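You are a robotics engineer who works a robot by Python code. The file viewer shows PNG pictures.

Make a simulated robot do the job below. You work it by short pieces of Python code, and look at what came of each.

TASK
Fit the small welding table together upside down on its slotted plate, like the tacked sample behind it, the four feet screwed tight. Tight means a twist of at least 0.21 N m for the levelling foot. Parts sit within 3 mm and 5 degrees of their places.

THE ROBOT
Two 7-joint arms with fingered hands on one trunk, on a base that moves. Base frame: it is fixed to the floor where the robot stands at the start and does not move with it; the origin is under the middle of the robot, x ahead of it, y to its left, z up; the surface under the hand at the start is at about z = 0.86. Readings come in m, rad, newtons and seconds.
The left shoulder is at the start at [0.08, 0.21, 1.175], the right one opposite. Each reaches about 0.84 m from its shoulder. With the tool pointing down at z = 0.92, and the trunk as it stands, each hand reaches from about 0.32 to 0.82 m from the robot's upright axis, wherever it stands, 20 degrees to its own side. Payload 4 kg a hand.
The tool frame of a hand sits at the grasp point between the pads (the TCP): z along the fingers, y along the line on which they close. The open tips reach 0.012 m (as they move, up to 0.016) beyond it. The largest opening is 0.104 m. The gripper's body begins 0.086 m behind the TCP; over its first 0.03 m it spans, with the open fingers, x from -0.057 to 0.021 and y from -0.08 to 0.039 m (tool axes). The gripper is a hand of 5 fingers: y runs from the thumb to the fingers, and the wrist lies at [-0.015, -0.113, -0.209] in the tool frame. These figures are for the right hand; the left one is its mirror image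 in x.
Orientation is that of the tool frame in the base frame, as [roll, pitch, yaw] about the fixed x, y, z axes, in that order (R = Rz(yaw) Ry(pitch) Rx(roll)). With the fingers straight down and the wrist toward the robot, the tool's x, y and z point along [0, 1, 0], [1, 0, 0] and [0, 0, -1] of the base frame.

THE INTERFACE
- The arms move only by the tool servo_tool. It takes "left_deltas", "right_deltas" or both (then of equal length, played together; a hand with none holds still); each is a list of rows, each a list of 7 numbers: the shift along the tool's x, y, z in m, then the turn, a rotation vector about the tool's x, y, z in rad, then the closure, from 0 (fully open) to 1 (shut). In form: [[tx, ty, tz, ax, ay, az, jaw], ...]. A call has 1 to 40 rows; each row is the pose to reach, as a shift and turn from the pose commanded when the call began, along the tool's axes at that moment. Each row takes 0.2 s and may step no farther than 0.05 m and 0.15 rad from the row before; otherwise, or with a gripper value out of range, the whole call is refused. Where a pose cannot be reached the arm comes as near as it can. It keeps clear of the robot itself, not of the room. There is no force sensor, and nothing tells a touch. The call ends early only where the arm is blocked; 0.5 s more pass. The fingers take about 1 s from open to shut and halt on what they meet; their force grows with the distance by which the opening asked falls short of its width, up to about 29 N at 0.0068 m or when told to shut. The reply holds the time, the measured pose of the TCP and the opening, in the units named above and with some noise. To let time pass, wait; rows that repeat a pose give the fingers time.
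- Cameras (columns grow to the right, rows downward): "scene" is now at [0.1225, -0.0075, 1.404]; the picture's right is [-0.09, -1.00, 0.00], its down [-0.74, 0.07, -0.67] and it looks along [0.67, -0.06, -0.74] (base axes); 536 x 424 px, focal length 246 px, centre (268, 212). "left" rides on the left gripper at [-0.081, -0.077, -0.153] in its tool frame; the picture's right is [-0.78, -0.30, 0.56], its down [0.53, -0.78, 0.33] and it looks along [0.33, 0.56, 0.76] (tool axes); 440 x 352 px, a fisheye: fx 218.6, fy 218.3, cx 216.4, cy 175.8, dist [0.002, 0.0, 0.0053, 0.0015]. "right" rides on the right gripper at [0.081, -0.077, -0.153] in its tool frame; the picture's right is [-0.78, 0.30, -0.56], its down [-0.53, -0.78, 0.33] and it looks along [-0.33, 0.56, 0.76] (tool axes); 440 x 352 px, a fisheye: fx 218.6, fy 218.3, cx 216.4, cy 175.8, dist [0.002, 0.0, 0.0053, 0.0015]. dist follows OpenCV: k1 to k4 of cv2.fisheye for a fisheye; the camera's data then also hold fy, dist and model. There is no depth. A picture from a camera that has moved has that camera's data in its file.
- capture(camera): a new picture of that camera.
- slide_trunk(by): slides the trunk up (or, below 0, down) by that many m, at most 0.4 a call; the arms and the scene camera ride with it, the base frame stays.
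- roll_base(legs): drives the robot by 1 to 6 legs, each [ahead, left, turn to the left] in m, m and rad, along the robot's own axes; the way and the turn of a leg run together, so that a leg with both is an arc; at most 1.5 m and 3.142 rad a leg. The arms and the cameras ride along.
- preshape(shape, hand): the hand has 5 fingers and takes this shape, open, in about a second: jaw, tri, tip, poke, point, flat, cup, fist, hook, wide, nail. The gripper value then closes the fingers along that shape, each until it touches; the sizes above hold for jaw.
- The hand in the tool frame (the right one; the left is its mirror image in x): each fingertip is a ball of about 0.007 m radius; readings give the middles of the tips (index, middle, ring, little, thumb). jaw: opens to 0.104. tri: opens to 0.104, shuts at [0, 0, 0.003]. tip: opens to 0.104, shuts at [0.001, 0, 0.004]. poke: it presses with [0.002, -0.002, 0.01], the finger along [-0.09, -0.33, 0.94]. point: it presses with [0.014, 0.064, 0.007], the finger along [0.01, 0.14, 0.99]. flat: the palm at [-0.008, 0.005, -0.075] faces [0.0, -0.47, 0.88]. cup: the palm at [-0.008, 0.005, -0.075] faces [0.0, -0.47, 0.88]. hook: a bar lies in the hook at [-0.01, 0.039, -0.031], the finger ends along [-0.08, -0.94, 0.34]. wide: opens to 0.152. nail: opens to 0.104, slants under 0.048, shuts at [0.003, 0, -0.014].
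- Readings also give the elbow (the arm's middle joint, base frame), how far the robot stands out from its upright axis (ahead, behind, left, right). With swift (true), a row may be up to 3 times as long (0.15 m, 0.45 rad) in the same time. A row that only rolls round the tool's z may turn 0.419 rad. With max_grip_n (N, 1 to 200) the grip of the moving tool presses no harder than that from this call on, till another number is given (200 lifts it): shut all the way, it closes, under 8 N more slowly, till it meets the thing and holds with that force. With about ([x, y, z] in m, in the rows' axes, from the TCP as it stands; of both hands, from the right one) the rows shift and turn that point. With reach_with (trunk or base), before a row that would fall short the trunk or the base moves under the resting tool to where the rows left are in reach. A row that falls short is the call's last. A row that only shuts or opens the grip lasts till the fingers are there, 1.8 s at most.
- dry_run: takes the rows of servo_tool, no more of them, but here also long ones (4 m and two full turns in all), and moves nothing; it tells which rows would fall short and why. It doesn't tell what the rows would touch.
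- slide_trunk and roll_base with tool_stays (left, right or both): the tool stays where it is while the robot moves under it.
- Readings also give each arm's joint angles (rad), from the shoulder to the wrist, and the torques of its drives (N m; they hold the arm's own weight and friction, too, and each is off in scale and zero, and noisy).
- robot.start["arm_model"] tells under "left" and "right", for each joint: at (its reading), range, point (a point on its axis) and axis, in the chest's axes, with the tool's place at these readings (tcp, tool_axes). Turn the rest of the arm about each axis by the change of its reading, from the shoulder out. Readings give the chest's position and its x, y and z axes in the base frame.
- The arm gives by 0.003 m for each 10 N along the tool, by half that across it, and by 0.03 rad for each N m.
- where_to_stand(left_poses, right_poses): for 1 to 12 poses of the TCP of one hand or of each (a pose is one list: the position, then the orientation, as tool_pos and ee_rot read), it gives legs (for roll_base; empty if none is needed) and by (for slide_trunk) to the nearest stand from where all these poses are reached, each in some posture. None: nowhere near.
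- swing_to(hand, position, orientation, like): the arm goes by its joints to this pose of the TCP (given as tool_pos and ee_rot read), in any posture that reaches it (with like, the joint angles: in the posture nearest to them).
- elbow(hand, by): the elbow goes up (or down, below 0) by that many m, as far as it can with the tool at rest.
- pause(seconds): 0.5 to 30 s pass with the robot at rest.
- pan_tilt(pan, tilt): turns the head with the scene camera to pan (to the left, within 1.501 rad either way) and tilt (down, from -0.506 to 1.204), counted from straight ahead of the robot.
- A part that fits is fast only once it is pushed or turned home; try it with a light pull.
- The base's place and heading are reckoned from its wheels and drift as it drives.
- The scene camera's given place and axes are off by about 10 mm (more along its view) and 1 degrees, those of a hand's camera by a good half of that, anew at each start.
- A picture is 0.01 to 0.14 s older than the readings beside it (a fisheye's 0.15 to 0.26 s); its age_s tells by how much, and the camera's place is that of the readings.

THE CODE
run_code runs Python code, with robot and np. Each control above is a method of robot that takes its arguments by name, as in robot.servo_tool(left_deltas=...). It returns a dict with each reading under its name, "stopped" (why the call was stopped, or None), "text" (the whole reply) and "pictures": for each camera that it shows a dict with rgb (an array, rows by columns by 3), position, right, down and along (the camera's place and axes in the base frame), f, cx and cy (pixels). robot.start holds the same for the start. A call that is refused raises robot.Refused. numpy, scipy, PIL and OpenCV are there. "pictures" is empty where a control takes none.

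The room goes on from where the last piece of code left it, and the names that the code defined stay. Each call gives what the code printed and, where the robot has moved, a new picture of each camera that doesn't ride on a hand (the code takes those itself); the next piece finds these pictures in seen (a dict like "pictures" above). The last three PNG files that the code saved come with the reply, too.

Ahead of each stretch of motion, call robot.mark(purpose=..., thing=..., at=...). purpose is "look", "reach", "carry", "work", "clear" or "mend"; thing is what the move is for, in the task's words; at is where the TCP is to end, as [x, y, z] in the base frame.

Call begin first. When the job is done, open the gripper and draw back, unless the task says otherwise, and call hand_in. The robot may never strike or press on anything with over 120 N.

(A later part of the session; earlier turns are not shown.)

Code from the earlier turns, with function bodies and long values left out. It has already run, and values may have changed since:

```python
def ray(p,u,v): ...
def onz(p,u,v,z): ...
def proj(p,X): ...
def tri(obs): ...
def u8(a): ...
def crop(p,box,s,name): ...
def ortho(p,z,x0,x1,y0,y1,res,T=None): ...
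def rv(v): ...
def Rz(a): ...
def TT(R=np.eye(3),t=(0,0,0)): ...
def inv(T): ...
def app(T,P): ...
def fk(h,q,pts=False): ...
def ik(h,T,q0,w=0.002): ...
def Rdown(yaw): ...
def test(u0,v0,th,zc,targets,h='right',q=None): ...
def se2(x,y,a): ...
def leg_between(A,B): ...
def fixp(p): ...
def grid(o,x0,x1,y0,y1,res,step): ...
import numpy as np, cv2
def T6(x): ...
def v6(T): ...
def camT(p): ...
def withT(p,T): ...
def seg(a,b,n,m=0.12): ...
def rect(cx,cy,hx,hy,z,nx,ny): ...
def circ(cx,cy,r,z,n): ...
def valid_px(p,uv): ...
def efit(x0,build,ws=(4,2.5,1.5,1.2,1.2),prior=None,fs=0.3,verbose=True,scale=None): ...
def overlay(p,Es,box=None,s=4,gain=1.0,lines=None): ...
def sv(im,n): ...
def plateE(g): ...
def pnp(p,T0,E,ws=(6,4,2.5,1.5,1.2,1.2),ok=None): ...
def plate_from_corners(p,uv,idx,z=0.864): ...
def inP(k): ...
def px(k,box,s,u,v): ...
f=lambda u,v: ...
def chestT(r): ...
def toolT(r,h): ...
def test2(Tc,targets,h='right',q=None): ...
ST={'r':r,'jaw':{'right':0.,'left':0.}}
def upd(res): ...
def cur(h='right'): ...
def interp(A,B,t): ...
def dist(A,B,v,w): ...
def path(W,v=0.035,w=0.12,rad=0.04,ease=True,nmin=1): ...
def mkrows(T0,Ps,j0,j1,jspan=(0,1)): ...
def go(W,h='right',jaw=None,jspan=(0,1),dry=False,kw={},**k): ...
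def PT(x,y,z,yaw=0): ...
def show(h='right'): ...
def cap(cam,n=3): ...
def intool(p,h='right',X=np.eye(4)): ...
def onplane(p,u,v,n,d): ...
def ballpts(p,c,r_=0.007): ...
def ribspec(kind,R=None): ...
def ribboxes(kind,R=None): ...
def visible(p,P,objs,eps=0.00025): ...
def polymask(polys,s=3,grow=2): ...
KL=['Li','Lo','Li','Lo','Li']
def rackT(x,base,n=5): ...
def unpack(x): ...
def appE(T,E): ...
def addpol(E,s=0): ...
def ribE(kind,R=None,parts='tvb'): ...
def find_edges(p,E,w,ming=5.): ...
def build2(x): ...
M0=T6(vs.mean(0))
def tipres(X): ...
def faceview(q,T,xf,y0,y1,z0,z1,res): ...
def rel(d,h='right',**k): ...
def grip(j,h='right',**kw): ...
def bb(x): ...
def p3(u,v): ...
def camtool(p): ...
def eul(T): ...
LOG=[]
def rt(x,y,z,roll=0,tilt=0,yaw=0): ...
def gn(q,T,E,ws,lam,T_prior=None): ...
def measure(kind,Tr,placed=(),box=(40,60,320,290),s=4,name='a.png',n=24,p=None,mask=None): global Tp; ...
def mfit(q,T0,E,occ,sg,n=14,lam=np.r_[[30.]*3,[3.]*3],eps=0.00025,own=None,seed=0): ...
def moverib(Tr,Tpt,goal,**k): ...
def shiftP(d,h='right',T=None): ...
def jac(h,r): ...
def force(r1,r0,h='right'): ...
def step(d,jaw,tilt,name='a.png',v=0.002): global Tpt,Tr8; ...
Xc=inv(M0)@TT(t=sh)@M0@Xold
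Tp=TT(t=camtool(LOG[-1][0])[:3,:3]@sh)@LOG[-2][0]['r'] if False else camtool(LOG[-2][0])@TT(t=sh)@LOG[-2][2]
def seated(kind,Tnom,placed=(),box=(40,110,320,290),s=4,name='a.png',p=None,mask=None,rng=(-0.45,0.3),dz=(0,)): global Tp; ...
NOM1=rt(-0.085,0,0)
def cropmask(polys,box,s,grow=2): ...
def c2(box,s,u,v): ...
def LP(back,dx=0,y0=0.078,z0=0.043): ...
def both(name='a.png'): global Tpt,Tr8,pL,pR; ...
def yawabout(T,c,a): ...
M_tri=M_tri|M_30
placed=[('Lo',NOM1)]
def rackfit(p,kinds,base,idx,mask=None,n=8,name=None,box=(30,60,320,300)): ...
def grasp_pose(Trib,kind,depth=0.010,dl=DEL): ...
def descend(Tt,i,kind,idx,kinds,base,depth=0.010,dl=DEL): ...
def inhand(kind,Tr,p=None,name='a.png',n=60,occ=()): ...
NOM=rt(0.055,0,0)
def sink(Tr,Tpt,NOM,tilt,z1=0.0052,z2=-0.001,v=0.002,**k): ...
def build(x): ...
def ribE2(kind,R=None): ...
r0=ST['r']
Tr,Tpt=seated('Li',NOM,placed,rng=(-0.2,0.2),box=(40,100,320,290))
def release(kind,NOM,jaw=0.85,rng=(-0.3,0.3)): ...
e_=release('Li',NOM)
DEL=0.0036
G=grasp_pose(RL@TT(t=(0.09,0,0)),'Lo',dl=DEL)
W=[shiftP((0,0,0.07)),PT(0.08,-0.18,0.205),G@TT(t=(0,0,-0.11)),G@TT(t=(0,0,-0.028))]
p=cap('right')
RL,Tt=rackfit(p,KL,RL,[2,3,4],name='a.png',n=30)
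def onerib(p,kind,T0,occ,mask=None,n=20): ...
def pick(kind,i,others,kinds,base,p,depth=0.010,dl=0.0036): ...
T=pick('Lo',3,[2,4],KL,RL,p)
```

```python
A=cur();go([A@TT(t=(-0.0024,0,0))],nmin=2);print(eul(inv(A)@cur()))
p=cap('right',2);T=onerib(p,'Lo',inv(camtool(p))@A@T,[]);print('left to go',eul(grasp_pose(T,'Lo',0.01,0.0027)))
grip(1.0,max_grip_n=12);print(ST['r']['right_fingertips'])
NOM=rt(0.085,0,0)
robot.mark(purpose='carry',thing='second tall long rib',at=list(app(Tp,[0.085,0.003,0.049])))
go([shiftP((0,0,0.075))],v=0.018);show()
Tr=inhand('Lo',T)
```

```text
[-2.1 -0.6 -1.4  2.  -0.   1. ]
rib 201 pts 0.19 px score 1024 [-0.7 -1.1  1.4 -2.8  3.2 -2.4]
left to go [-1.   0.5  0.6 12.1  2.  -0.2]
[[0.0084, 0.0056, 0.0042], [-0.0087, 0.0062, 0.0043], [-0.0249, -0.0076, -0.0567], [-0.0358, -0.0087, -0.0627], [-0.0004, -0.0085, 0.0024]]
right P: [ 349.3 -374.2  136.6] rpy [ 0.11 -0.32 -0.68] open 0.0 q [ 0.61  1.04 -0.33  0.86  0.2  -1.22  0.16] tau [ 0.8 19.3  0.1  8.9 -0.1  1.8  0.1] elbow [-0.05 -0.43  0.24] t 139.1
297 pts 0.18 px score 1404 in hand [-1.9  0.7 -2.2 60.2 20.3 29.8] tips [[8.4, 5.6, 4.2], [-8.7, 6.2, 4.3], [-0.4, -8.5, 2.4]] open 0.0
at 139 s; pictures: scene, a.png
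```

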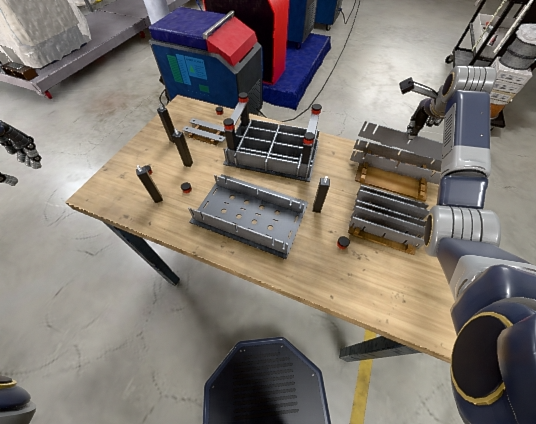

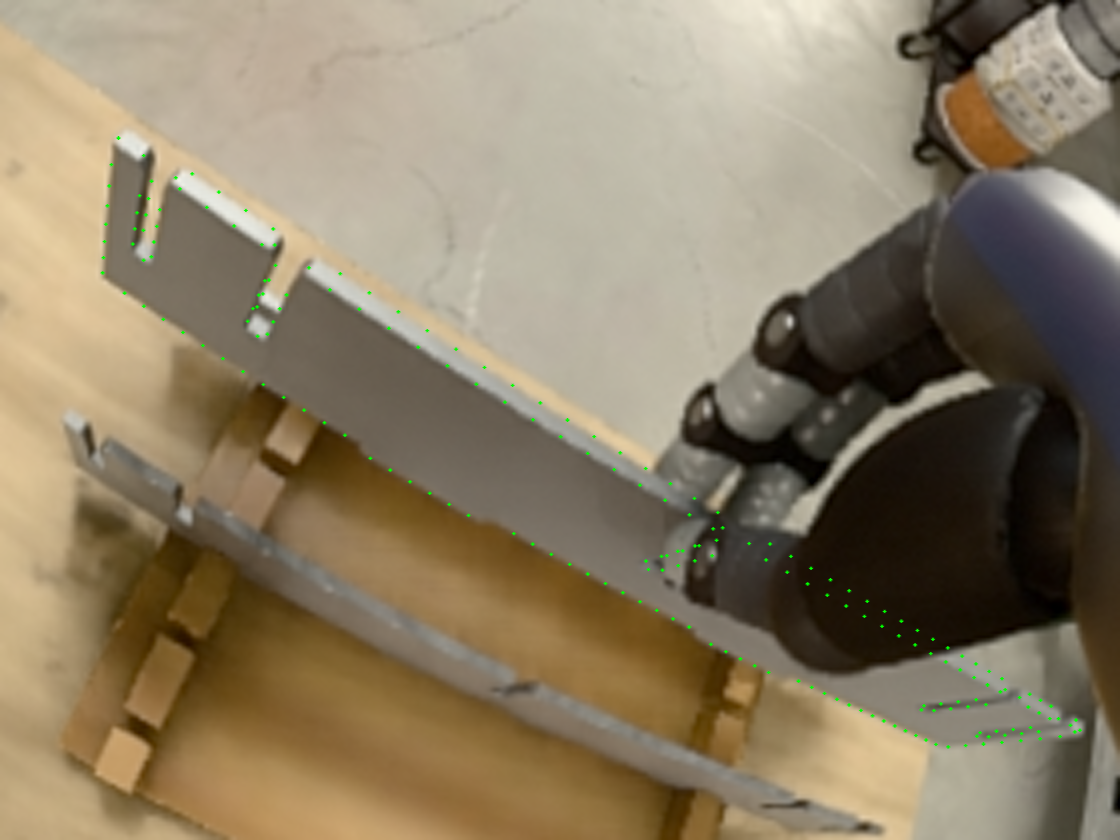

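```python
def PR_(x,y,z,roll=0,tilt=0,yaw=0): return Tp@rt(x,y,z,roll,tilt,yaw)@inv(Tr)
W=[PR_(0.33,-0.378,0.097,-0.02,0.02),PR_(0.02,-0.378,0.097,-0.03,0.02),PR_(0.025,-0.005,0.085,-0.03,0.03),PR_(0.085,0,0.075,-0.03,0.1),PR_(0.0845,0,0.013,-0.03,0.18)]
print(go(W,rad=[0.02,0.07,0.035,0.02],dry=True)[:40])
go(W,rad=[0.02,0.07,0.035,0.02],v=0.038);show()
Tr,Tpt=measure('Lo',Tr,placed,n=80)
```

```text
every row is in reach
right fingertips a
right P: [89.3 -0.2 65.3] rpy [-5.16  8.59 -2.71] open 0.0 q [-0.25  0.9  -0.42  0.94 -0.14 -1.62  1.03] tau [ 0.4 16.4 -0.6  7.6 -1.2  0.4  0. ] elbow [-0.12 -0.25  0.21] t 144.8
302 pts 0.17 px score 1438 | 344 pts 0.16 px score 1687 | in hand [ -0.7   3.9  -3.2 128.2  -8.6  55.7] plate [ -2.5  -2.3   4.3  -1.4   3.3 -15.1] 
  RIB ON PLATE [ 82.4   3.7  10.4  46.8 143.4  17.9] tips [[7.9, 4.5, 3.8], [-8.7, 6.2, 4.3], [-0.4, -7.8, 3.4]]
at 145 s; pictures: scene, a.png
```

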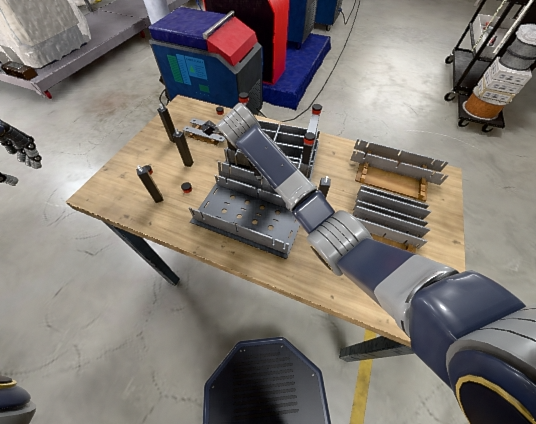

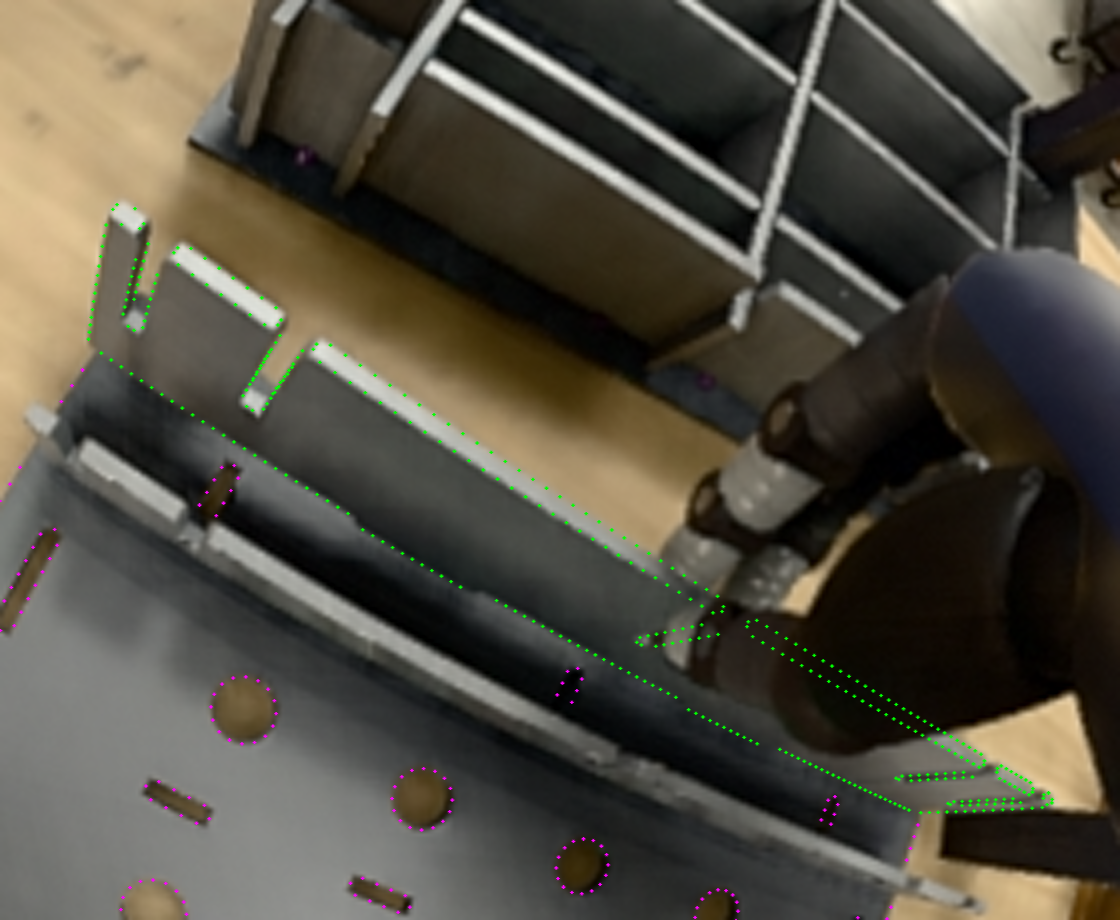

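```python
moverib(Tr,Tpt,NOM@rt(-0.0006,0,0.0056,0.004,0.18,0),v=0.004,w=0.04)
Tr,Tpt=measure('Lo',Tr,placed,n=40,name=None)
```

```text
asked [ -1.1   4.6   4.7  36.4 -41.6  20.8] got [ -0.7   4.7   4.7  42.3 -45.6  14.9]
272 pts 0.18 px score 1227 | 351 pts 0.16 px score 1718 | in hand [ -0.8   4.2  -3.4 129.3  -7.9  63.6] plate [ -1.6  -0.4   5.3  -4.7   9.4 -16.6] 
  RIB ON PLATE [ 83.5  -0.8   6.    8.5 181.   13.3] tips [[8.6, 3.9, 4.2], [-7.6, 5.8, 2.8], [-1.3, -9.4, 3.3]]
at 146 s; pictures: scene
```

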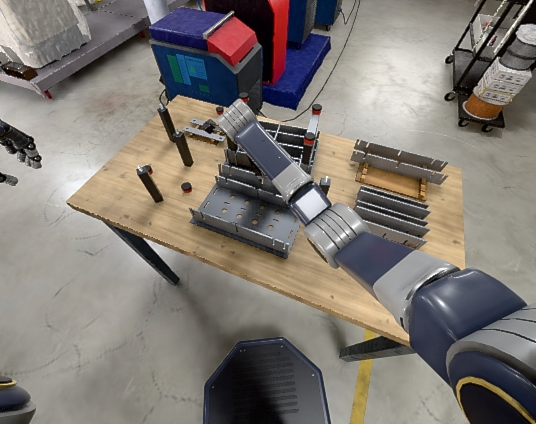

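```python
def catch(Tr,Tpt,NOM,sgn=1,x1=0.0003,x2=0.0018,z1=0.0042,z2=0.0012,y1=0.0,y2=0.0):
    r0=ST['r'];A=cur();tl=eul(inv(Tpt@NOM)@Tr)[4]/1000
    W=[A@Tpt@NOM@rt(*g_)@inv(Tr) for g_ in[(sgn*x1,y1,z1,0.003,tl,0),(sgn*x2,y2,z2,0.002,tl,0)]]
    go(W,v=0.001,w=0.01,rad=0.0004,ease=False);print('  asked',eul(inv(A)@W[-1]),'got',eul(inv(A)@cur()),'F',force(ST['r'],r0))
robot.mark(purpose='work',thing='second tall long rib',at=list(shiftP((-0.005,0,-0.006))[:3,3]))
catch(Tr,Tpt,NOM)
Tr,Tpt=measure('Lo',Tr,placed,n=40,box=(40,100,320,290))
```

```text
off target (tool axes) [-0.0008 -0.0005 -0.0031 -0.002   0.0064  0.0035]
  asked [ 1.7  4.   3.9  1.5 -4.  14.2] got [ 0.9  3.5  0.8 -0.5  2.4 17.7] F [ 0.1 -1.  -4.7]
273 pts 0.20 px score 1110 | 355 pts 0.16 px score 1716 | in hand [ -0.7   3.2  -2.9 112.4 -19.8 111.2] plate [ -0.5  -1.9   4.1  -2.1   2.8 -13.5] 
  RIB ON PLATE [ 87.1  -0.4   4.6  -4.1 180.4  45.1] tips [[7.8, 4.3, 3.5], [-9.7, 5.6, 3.0], [-1.3, -9.4, 3.3]]
at 148 s; pictures: scene, a.png
```

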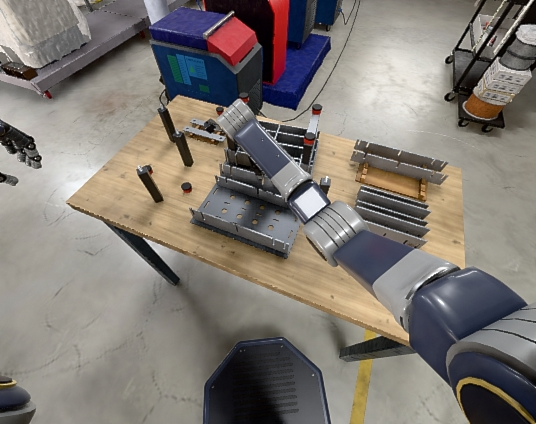

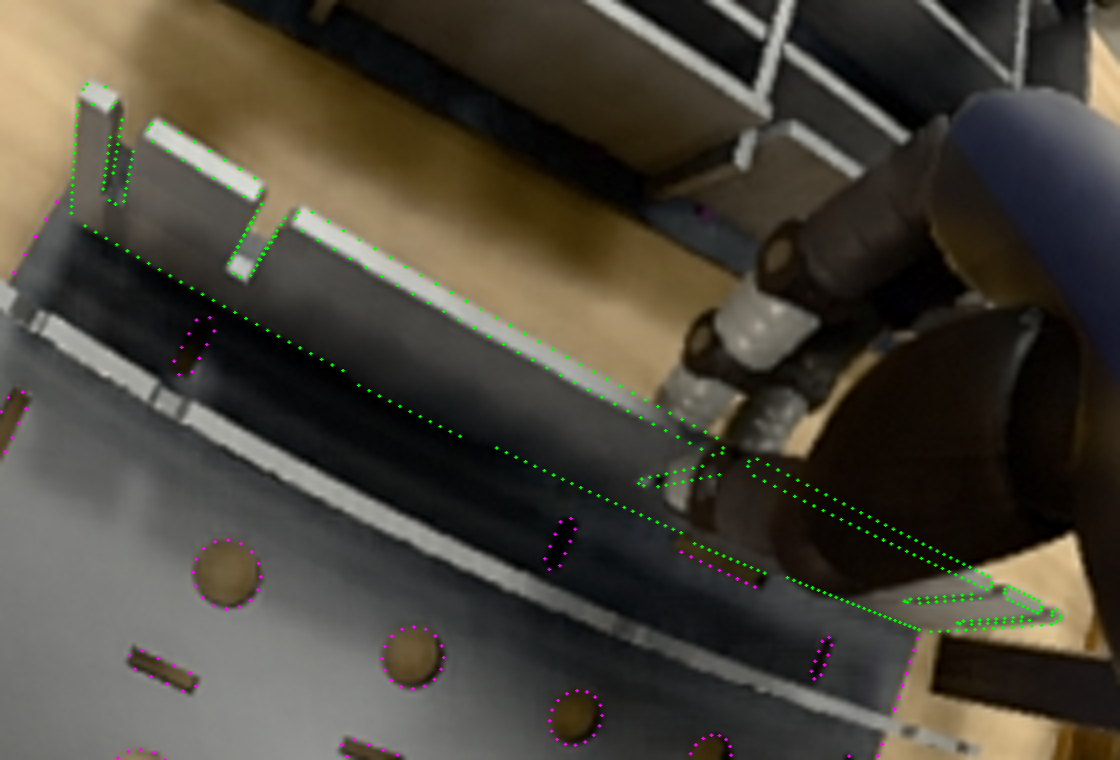

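```python
A=cur();D=Tpt@NOM@rt(0.0,0,0.0056,0.002,0.18,0)@inv(Tr)
go([shiftP((0,0,0.0035)),shiftP((0,0,0.0022),T=A@D)],v=0.003,w=0.03,rad=0.001);print(eul(D),eul(inv(A)@cur()))
Tr,Tpt=measure('Lo',Tr,placed,n=40,name=None)
```

```text
off target (tool axes) [ 0.0008 -0.      0.0027  0.0017 -0.0043 -0.0012]
[-0.6 -2.1 -0.6  6.4 14.2 42.7] [-0.1 -2.5 -0.   8.   9.9 41.4]
269 pts 0.19 px score 1149 | 366 pts 0.17 px score 1788 | in hand [  1.3   4.8  -3.  140.3 -59.6  94. ] plate [  0.2  -2.3   3.8  -4.2  -0.3 -14.4] 
  RIB ON PLATE [ 86.5   0.7   4.7  23.4 139.7 -21.9] tips [[7.8, 4.3, 3.5], [-9.6, 7.0, 2.9], [-1.3, -9.4, 3.3]]
at 149 s; pictures: scene
```

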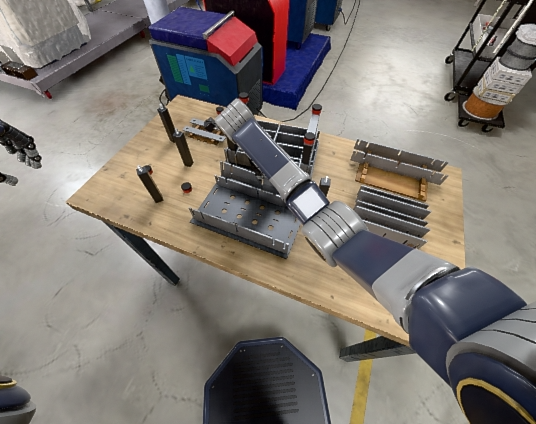

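```python
def seq(Tr,Tpt,NOM,goals,v=0.001,w=0.012):
    r0=ST['r'];A=cur();W=[A@Tpt@NOM@rt(*g_)@inv(Tr) for g_ in goals]
    go(W,v=v,w=w,rad=0.0003,ease=False);print('  asked',eul(inv(A)@W[-1]),'got',eul(inv(A)@cur()),'F',force(ST['r'],r0))
seq(Tr,Tpt,NOM,[(0.0,0.0003,0.0044,0.02,0.14,0.004),(0.0,0,0.0012,0.008,0.14,0.004)])
Tr,Tpt=measure('Lo',Tr,placed,n=40,name=None)
```

```text
asked [  0.7  -0.9   3.7  -4.  -20.  -22.3] got [  0.3   0.3   3.9  -8.1 -16.1 -20.2] F [-0.1  0.7  0.5]
263 pts 0.20 px score 1129 | 349 pts 0.15 px score 1694 | in hand [  0.8   4.9  -3.2 137.  -52.1  87.5] plate [ -0.6  -1.7   3.5  -2.3  -0.4 -14.3] 
  RIB ON PLATE [ 85.5   0.3   1.5   4.7 142.4  -2.6] tips [[7.8, 4.3, 3.5], [-8.8, 6.1, 2.9], [-1.3, -9.4, 3.3]]
at 151 s; pictures: scene
```

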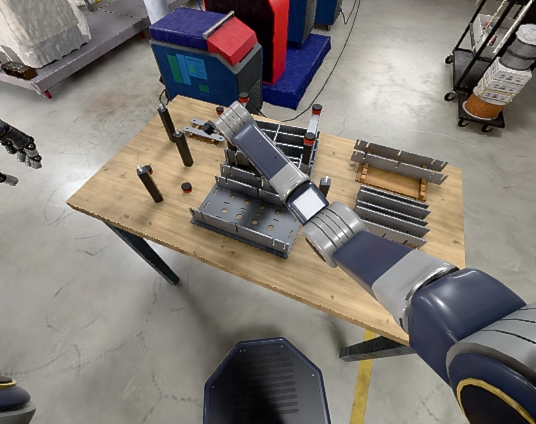

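```python
r0=ST['r'];moverib(Tr,Tpt,NOM@rt(0,0,-0.002,0,-0.01,0),v=0.003,w=0.05);print(force(ST['r'],r0))
Tr,Tpt=seated('Lo',NOM,placed,rng=(-0.2,0.2),box=(40,100,320,290))
```

```text
asked [  -0.1   -7.6    4.3 -151.     9.7   19.5] got [  -1.1   -8.2    2.5 -153.     8.7   19.9]
[ 0.4 -1.  -5.8]
262 pts 0.20 px score 1138 | 299 pts 0.16 px score 1398 | in hand [  0.9   4.9  -2.9 139.3 -52.9  83.6] plate [ -2.3  -1.6   3.   -0.1  -8.6 -15.9] 
  RIB vs its place [ 0.2  0.1  0.1  0.1 -1.5 -2. ] tips [[7.8, 4.3, 3.5], [-8.8, 6.1, 2.9], [-1.3, -9.4, 3.3]]
at 152 s; pictures: scene, a.png
```

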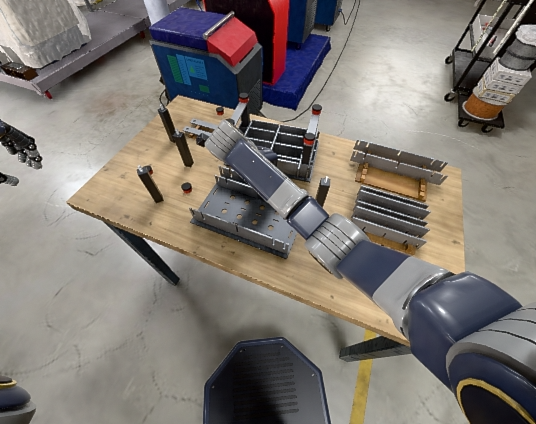

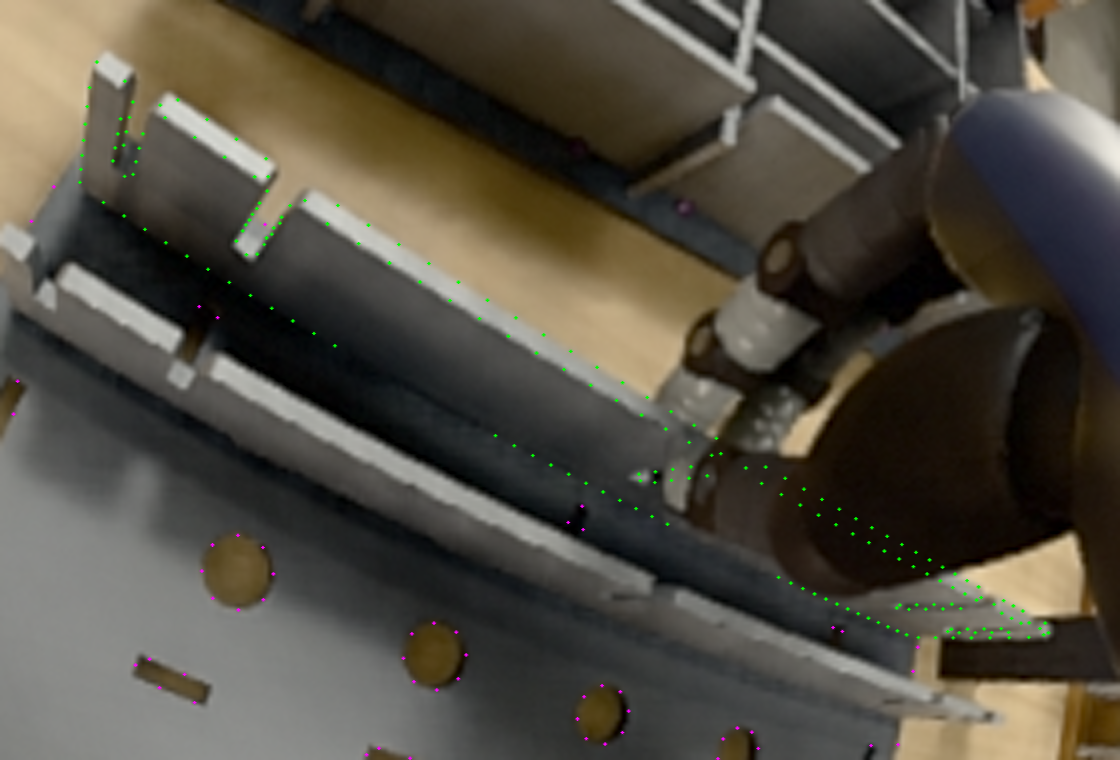

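```python
robot.mark(purpose='clear',thing='second tall long rib',at=list(shiftP((0,0,0.07))[:3,3]))
e_=release('Lo',NOM,jaw=0.87)
assert abs(e_[4])<40
placed.append(('Lo',NOM))
def torack(i,kind,base,dl=0.003):
    G=grasp_pose(base@TT(t=(0.03*i,0,0)),kind,dl=dl);G[:3,:3]=PT(0,0,0,-0.012)[:3,:3];return G
G=torack(2,'Li',RL)
robot.mark(purpose='reach',thing='second low long rib',at=list(G[:3,3]))
W=[shiftP((0,0,0.07)),PT(0.095,-0.17,0.21),G@TT(t=(0,0,-0.12)),G@TT(t=(0,0,-0.028))]
go(W,rad=[0.03,0.08,0.05],v=0.04,jaw=0.85,jspan=(0.3,0.6));show()
p=cap('right');RL,Tt=rackfit(p,KL,RL,[2,4],n=30)
T=pick('Li',2,[4],KL,RL,p,depth=0.0095,dl=0.003)
```

```text
210 pts 0.15 px score 1003 | 292 pts 0.15 px score 1386 | in hand [  0.7   4.8  -0.9 143.7 -44.2  84.9] plate [ -2.5  -2.1   4.9   1.2   2.9 -15.1] 
  RIB vs its place [ 0.   0.1  0.2  0.3 -0.7 -3. ] tips [[8.1, 14.7, 2.9], [-8.9, 14.0, 3.5], [0.3, -14.4, 3.4]]
right P: [ 318.8 -369.6   76.2] rpy [ 0.23 -0.21 -0.62] open 14.8 q [ 0.57  0.85 -0.22  0.97  0.1  -1.16  0.12] tau [ 1.1 14.9 -1.1  7.2 -0.1  0.8 -0. ] elbow [-0.08 -0.42  0.19] t 158.4
rack 336 pts 0.21 px score 1682 [ 257.7 -376.4   11.1    5.6   -4.   -10.9]
rib 201 pts 0.17 px score 1016 [-0.1  0.  -0.1 -0.9  3.8 -0.1]
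rib 196 pts 0.18 px score 1006 [ 0.3  0.8 -0.6 -1.5  6.9 -0.2]
left to go [1.1 0.2 0.6 9.8 0.9 1.1]
right P: [ 318.8 -374.3   49. ] rpy [ 0.23 -0.21 -0.62] open 14.8 q [ 0.57  0.83 -0.22  0.92  0.1  -1.09  0.11] tau [ 0.6 15.1 -0.9  7.1 -0.1  1.1 -0. ] elbow [-0.09 -0.42  0.19] t 159.4
at 159 s; pictures: scene
```

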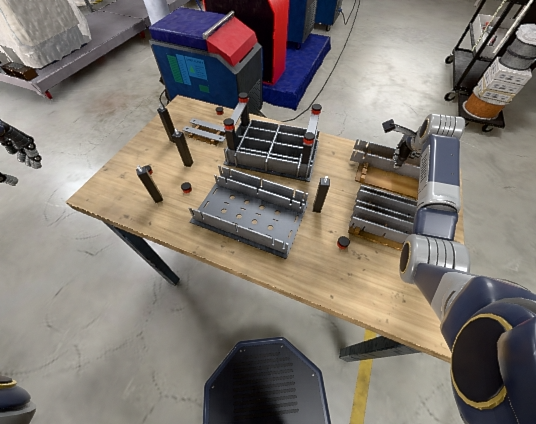

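```python
A=cur();go([A@TT(t=(0.0012,0,0))],nmin=1);print(eul(inv(A)@cur()))
grip(1.0,max_grip_n=12);print(ST['r']['right_fingertips'])
NOM=rt(-0.055,0,0)
robot.mark(purpose='carry',thing='second low long rib',at=list(app(Tp,[-0.055,0.003,0.038])))
go([shiftP((0,0,0.08))],v=0.02);show()
Tr=inhand('Li',T,name=None)
```

```text
[ 1.2  0.9 -1.   0.  -0.   0. ]
[[0.0079, 0.0073, 0.0035], [-0.0089, 0.0073, 0.0047], [-0.0246, -0.0065, -0.0566], [-0.0359, -0.0082, -0.0635], [0.0003, -0.0073, 0.0029]]
right P: [ 319.3 -372.5  129.7] rpy [ 0.23  0.03 -0.62] open 0.0 q [ 0.58  0.92 -0.23  1.04  0.12 -1.3   0.12] tau [ 0.5 17.5 -0.4  7.8 -0.1  1.4  0.1] elbow [-0.07 -0.43  0.21] t 162.6
306 pts 0.17 px score 1498 in hand [ -1.8  -0.7  10.   56.2  26.9 -49.4] tips [[7.9, 7.3, 3.5], [-8.9, 5.8, 3.7], [-0.5, -6.9, 3.2]] open 0.0
at 163 s; pictures: scene
```

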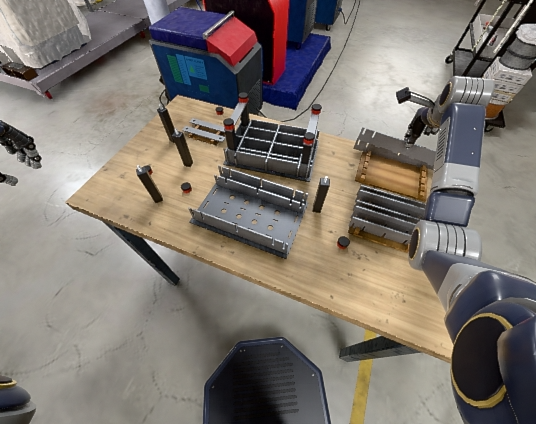

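```python
W=[PR_(0.30,-0.378,0.097,-0.01,0.03),PR_(0.01,-0.378,0.097,-0.02,0.03),PR_(-0.02,-0.04,0.085,-0.03,0.1),PR_(-0.05,0,0.06,-0.03,0.2),PR_(-0.054,0,0.014,-0.03,0.23)]
print(go(W,rad=[0.02,0.08,0.035,0.02],dry=True)[:300])
```

```text
every row is in reach
right fingertips at the last pose, as now bent (base frame): [[0.872, -0.206, 0.914], [0.875, -0.189, 0.914], [0.871, -0.178, 0.987], [0.872, -0.167, 0.992], [0.886, -0.2, 0.918]]
at 163 s; pictures: scene
```

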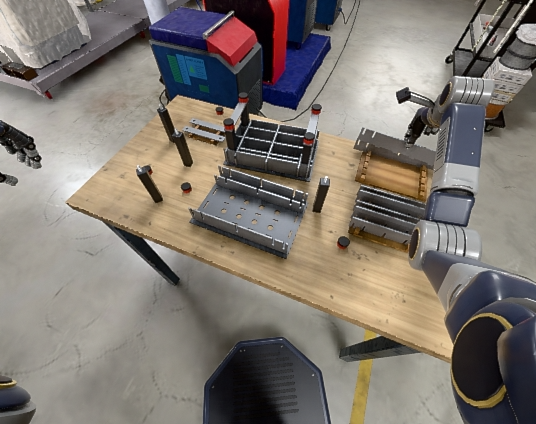

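```python
go(W,rad=[0.02,0.08,0.035,0.02],v=0.04);show()
Tr,Tpt=measure('Li',Tr,placed,n=80)
```

```text
off target (tool axes) [ 0.     -0.0005  0.0022 -0.0068 -0.0053  0.001 ]
right P: [-47.8   2.3  53.7] rpy [-4.62 11.63  1.65] open 0.0 q [-0.42  0.67 -0.4   1.3  -0.2  -1.83  1.11] tau [ 0.9 13.1 -0.5  7.7 -1.   0.2  0. ] elbow [-0.18 -0.27  0.16] t 167.1
300 pts 0.14 px score 1446 | 189 pts 0.16 px score 801 | in hand [ -1.    1.6   9.1 116.4  13.9 -50.4] plate [ -0.9  -4.6   4.3  -2.5  -7.4 -15.3] 
  RIB ON PLATE [-55.5   4.3  12.2  27.2 220.6 -12.5] tips [[7.9, 7.3, 3.5], [-8.9, 5.8, 3.7], [-0.5, -6.9, 3.2]]
at 167 s; pictures: scene, a.png
```

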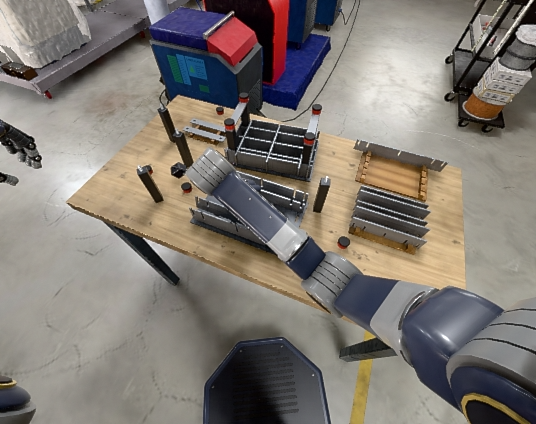

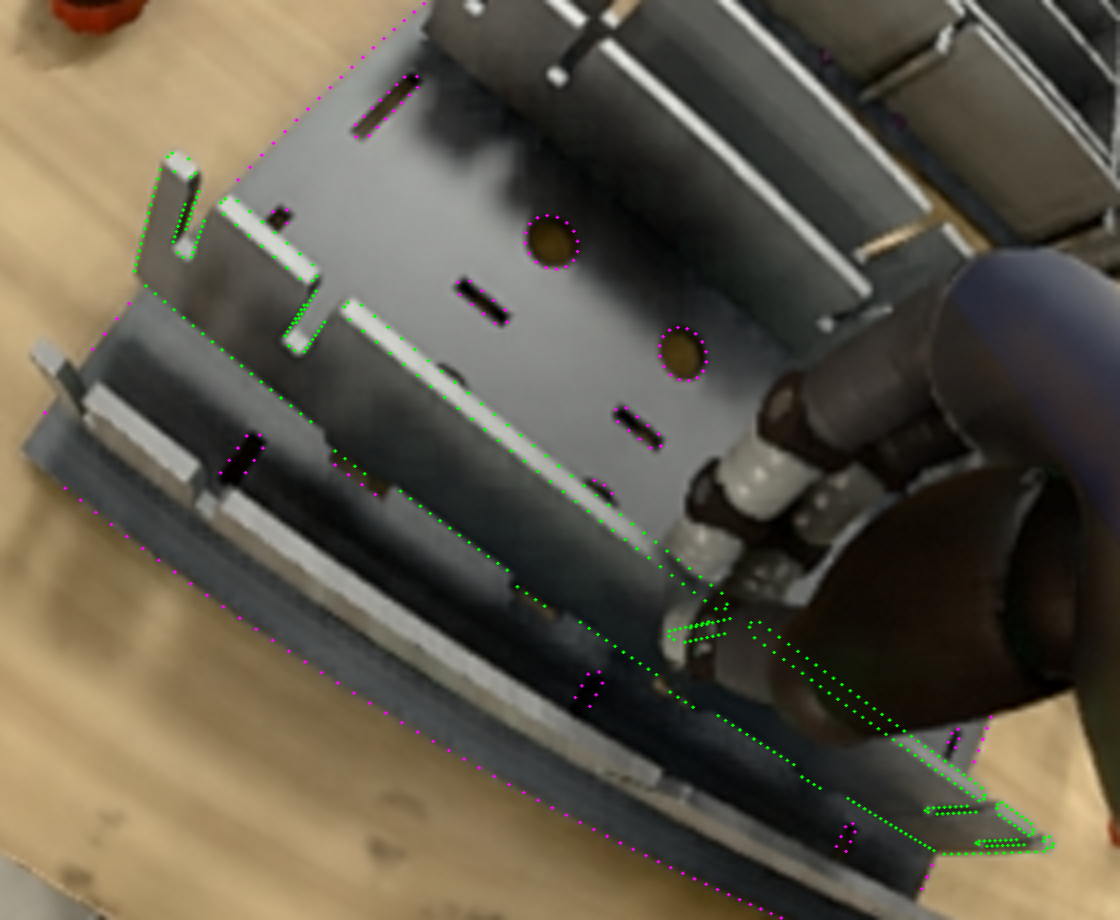

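```python
moverib(Tr,Tpt,NOM@rt(0.0002,0,0.0058,0.006,0.21,0),v=0.004,w=0.04)
Tr,Tpt=measure('Li',Tr,placed,n=40,name=None)
```

```text
asked [ -2.9   1.4   6.4 -10.  -23.8  -6.9] got [ -2.5   1.7   5.4  -7.8 -23.4  -4.5]
274 pts 0.17 px score 1310 | 190 pts 0.17 px score 808 | in hand [ -0.8   1.4   9.3 112.1   6.4 -45. ] plate [ -1.2  -5.    5.1 -12.6 -11.1 -14.4] 
  RIB ON PLATE [-54.1   0.3   6.   11.5 206.4   3.1] tips [[7.9, 7.3, 3.5], [-8.9, 5.8, 3.7], [-0.5, -6.9, 3.2]]
at 168 s; pictures: scene
```

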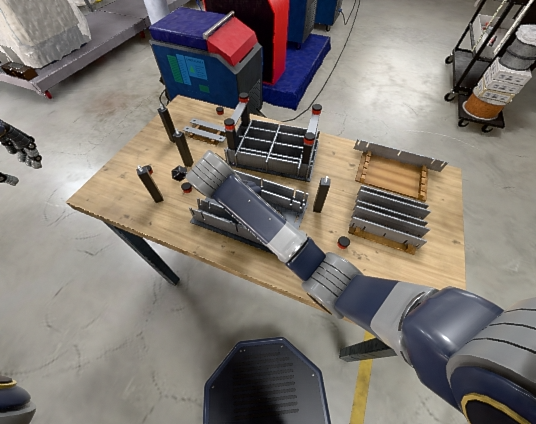

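```python
robot.mark(purpose='work',thing='second low long rib',at=list(shiftP((-0.007,0,-0.006))[:3,3]))
seq(Tr,Tpt,NOM,[(0.0005,0.0,0.0042,0.008,0.206,0.002),(0.0007,0,0.0012,0.004,0.206,0.002)],v=0.0013)
Tr,Tpt=measure('Li',Tr,placed,n=40,name=None)
```

```text
asked [ 0.4  0.7  4.7  0.2 -7.1  2.5] got [ 0.   0.8  5.6 -0.1 -1.2 -0.8] F [-0.6  0.1  1.7]
253 pts 0.16 px score 1244 | 195 pts 0.12 px score 885 | in hand [ -1.    1.3   9.3 110.3  10.6 -47.4] plate [ -1.2  -5.9   3.9  -2.4  -5.  -15.4] 
  RIB ON PLATE [-54.7   0.1   1.   -0.  205.    1.1] tips [[7.9, 7.3, 3.5], [-8.9, 5.8, 3.7], [-0.5, -6.9, 3.2]]
at 170 s; pictures: scene
```

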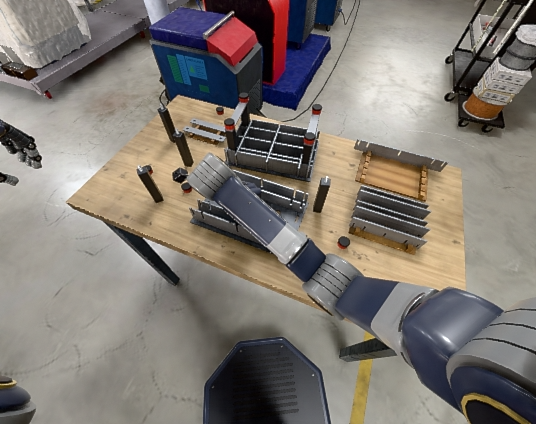

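```python
r0=ST['r'];A=cur();go([shiftP((-0.0076,0,-0.0015))],v=0.002);print(eul(inv(A)@cur()),force(ST['r'],r0))
Tr,Tpt=seated('Li',NOM,placed,rng=(-0.2,0.2),box=(40,100,320,290))
```

```text
[-0.1 -6.9  1.   6.1 -3.7  1.8] [-2.  -0.8 -2.7]
254 pts 0.17 px score 1200 | 206 pts 0.16 px score 925 | in hand [   4.3    1.1    9.7  113.4 -125.9  -46.9] plate [ -2.2  -5.3   4.2  -4.4   1.6 -14.6] 
  RIB vs its place [-0.3 -0.5 -0.   0.8 67.7 -0.3] tips [[7.9, 7.3, 3.5], [-8.9, 5.8, 3.7], [0.5, -7.9, 2.7]]
at 172 s; pictures: scene, a.png
```

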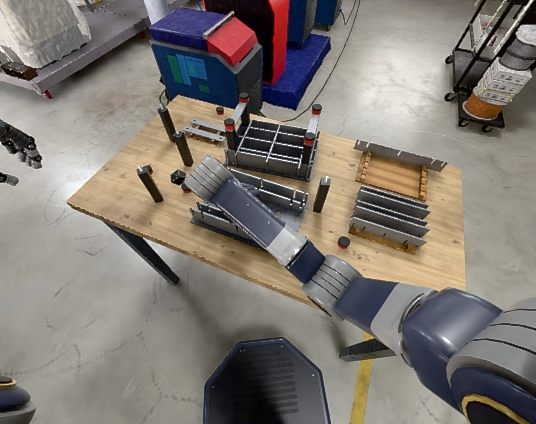

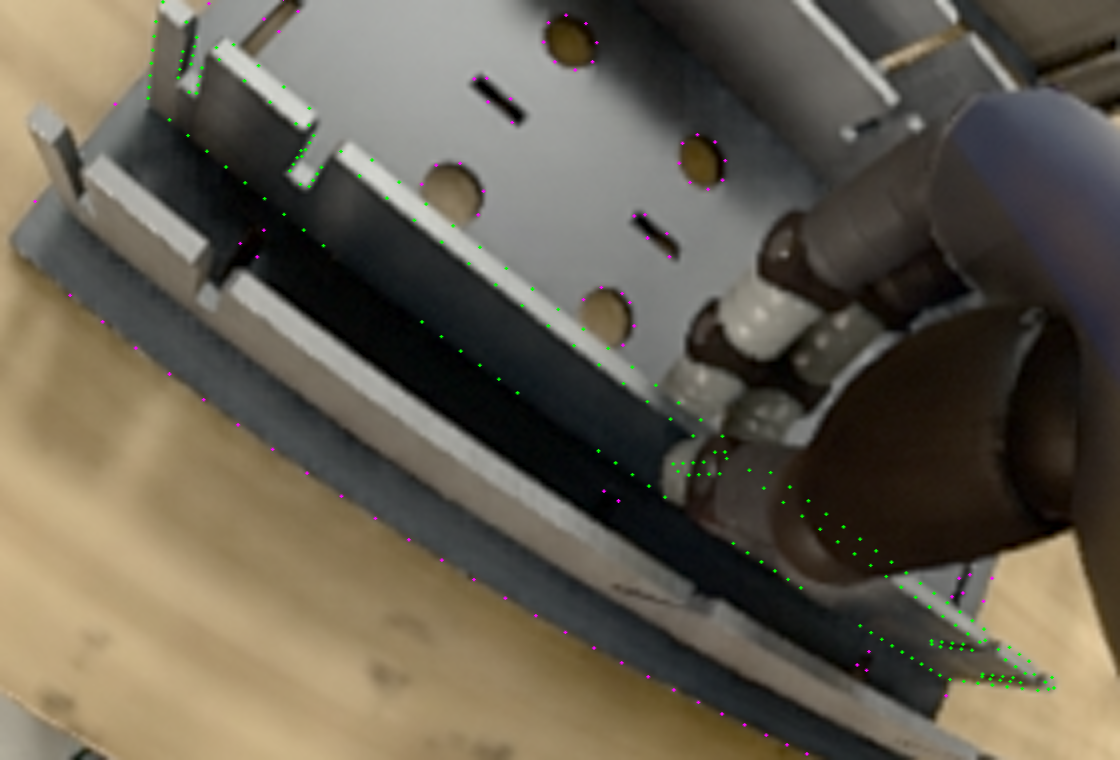

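```python
def leanof(p,Tpt,k,T,others,mask=None):
    p['mask']=M_tri if mask is None else mask;qt=withT(p,M0@Xc);E=ribE2(k);E=E[E[:,2]>0.015];B=ribboxes(k);best=None
    for t in np.arange(-0.3,0.3,0.03):
        T_=Tpt@T@rt(0,0,0,0,t,0);v=visible(qt,appE(T_,E),[(T_,B)]+others)
        c=gn(qt,T_,E[v],(2,1.5,1.2),np.r_[[3000.]*3,1000,3,1000]);sc=c[1]/max(v.sum(),1)**0.5
        if best is None or sc>best[0]:best=(sc,c[0],c[3])
    return eul(inv(Tpt@T)@best[1]),round(best[2],2)
go([shiftP((-0.0023,0,0))],v=0.002)
robot.mark(purpose='clear',thing='second low long rib',at=list(shiftP((0,0,0.07))[:3,3]))
e_=release('Li',NOM,jaw=0.915)
print('T2',leanof(LOG[-1][0],LOG[-1][2],'Lo',NOM1,[]))
```

```text
230 pts 0.24 px score 1008 | 193 pts 0.17 px score 846 | in hand [   8.2    1.2   11.2  117.5 -203.9  -45.7] plate [ -0.5  -3.8   4.4  -0.4  -2.6 -12.3] 
  RIB vs its place [-0.3 -0.4 -0.1  0.6 -3.2 -0.5] tips [[8.9, 10.4, 4.0], [-9.4, 10.5, 4.2], [0.8, -12.6, 3.9]]
T2 (array([ 0.1, -0.3,  0. ,  0.1,  7.4, -0.8]), np.float64(0.34))
at 174 s; pictures: scene
```

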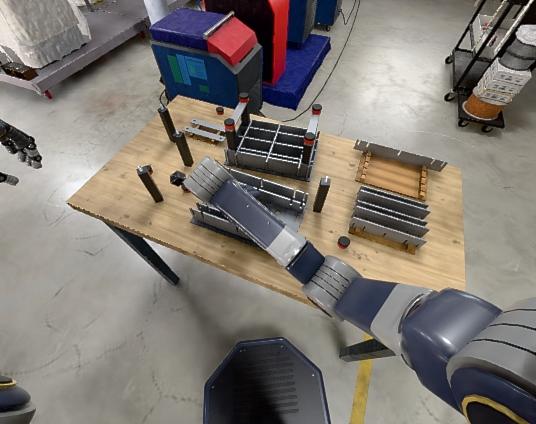

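```python
placed.append(('Li',NOM))
go([shiftP((0.0003,0,0.022))],v=0.008)
G=torack(4,'Li',RL)
robot.mark(purpose='reach',thing='last low long rib',at=list(G[:3,3]))
W=[shiftP((0.005,0,0.06)),PT(0.085,-0.18,0.205),G@TT(t=(0,-0.02,-0.11)),G@TT(t=(0,0,-0.028))]
print(go(W,rad=[0.03,0.1,0.05],dry=True)[:200])
go(W,rad=[0.03,0.1,0.05],v=0.04,jaw=0.85,jspan=(0.3,0.6));show()
p=cap('right');RL,Tt=rackfit(p,KL,RL,[4],n=30)
T=pick('Li',4,[],KL,RL,p,depth=0.010,dl=0.003)
```

```text
every row is in reach
right fingertips at the last pose, as now bent (base frame): [[0.498, 0.225, 0.94], [0.5, 0.242, 0.94], [0.521, 0.256, 0.999], [0.524, 0.266, 1.006], [0.523, 0.23, 0.941]]
right P: [ 379.1 -373.2   77.8] rpy [ 0.   -0.21 -0.56] open 16.6 q [ 0.44  1.1   0.12  0.52 -0.1  -0.97  0.  ] tau [ 0.3 16.2 -2.   7.5 -0.1  1.   0. ] elbow [-0.04 -0.38  0.26] t 180.3
rack 202 pts 0.17 px score 1016 [ 259.6 -373.1   11.9    5.    -3.6  -12.3]
rib 203 pts 0.17 px score 1029 [-0.1 -0.  -0.1 -0.5  3.9 -0.1]
rib 189 pts 0.16 px score 961 [-0.1 -0.1 -2.4  0.5 -0.5  1.6]
left to go [-0.5 -0.1  0.   2.5  4.   0.6]
right P: [ 381.2 -372.    46.2] rpy [ 0.   -0.09 -0.56] open 16.6 q [ 0.45  1.1   0.12  0.42 -0.11 -0.86  0.01] tau [ 0.4 16.7 -1.7  7.3 -0.1  1.   0. ] elbow [-0.04 -0.39  0.26] t 181.5
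at 182 s; pictures: scene
```

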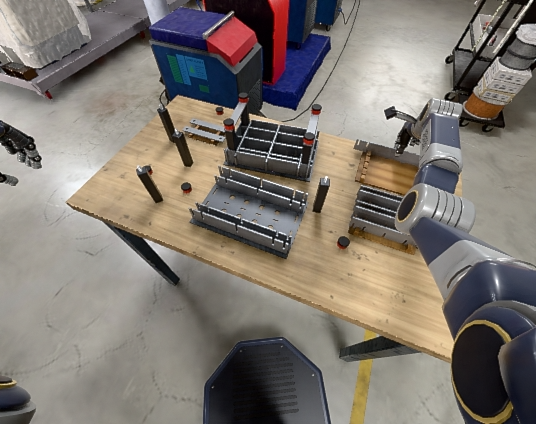

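```python
grip(1.0,max_grip_n=12);print(ST['r']['right_fingertips'])
NOM=rt(0,0,0)
robot.mark(purpose='carry',thing='last low long rib',at=list(app(Tp,[0.0,0.003,0.038])))
go([shiftP((0,0,0.02)),shiftP((-0.03,0,0.075))],v=0.02,rad=0.02)
Tr=inhand('Li',T,name=None)
W=[PR_(0.28,-0.378,0.097,-0.01,0.03),PR_(0.005,-0.378,0.097,-0.02,0.03),PR_(0.0,-0.0,0.085,-0.04,0.15),PR_(0.0005,-0.003,0.014,-0.04,0.2)]
print(go(W,rad=[0.02,0.08,0.04],dry=True)[:22])
go(W,rad=[0.02,0.08,0.04],v=0.04);show()
Tr,Tpt=measure('Li',Tr,placed,n=80)
```

```text
[[0.0096, 0.006, 0.0039], [-0.0083, 0.0058, 0.0025], [-0.0252, -0.0067, -0.0635], [-0.037, -0.006, -0.07], [0.0006, -0.0078, 0.0018]]
287 pts 0.16 px score 1431 in hand [-2.6 -0.6 11.2 83.4 31.1 24.1] tips [[9.1, 5.1, 4.2], [-7.5, 6.1, 3.7], [0.7, -7.8, 2.9]] open 0.0
every row is in reach

right P: [ 8.7 -0.3 53.2] rpy [-7.72  9.23 -2.61] open 0.0 q [-0.45  0.75 -0.23  1.13 -0.34 -1.75  1.04] tau [ 0.9 14.7 -1.2  7.  -1.   0.2  0. ] elbow [-0.18 -0.25  0.18] t 190.7
298 pts 0.20 px score 1336 | 150 pts 0.17 px score 629 | in hand [ -2.4   3.7  10.3 182.3  30.8  -7.7] plate [ -0.6  -3.2   2.9  -1.8  -4.3 -14.9] 
  RIB ON PLATE [  0.7   2.2  11.8  49.2 195.1 -48.8] tips [[9.1, 6.3, 3.5], [-7.5, 6.1, 3.7], [0.5, -8.5, 2.9]]
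at 191 s; pictures: scene, a.png
```

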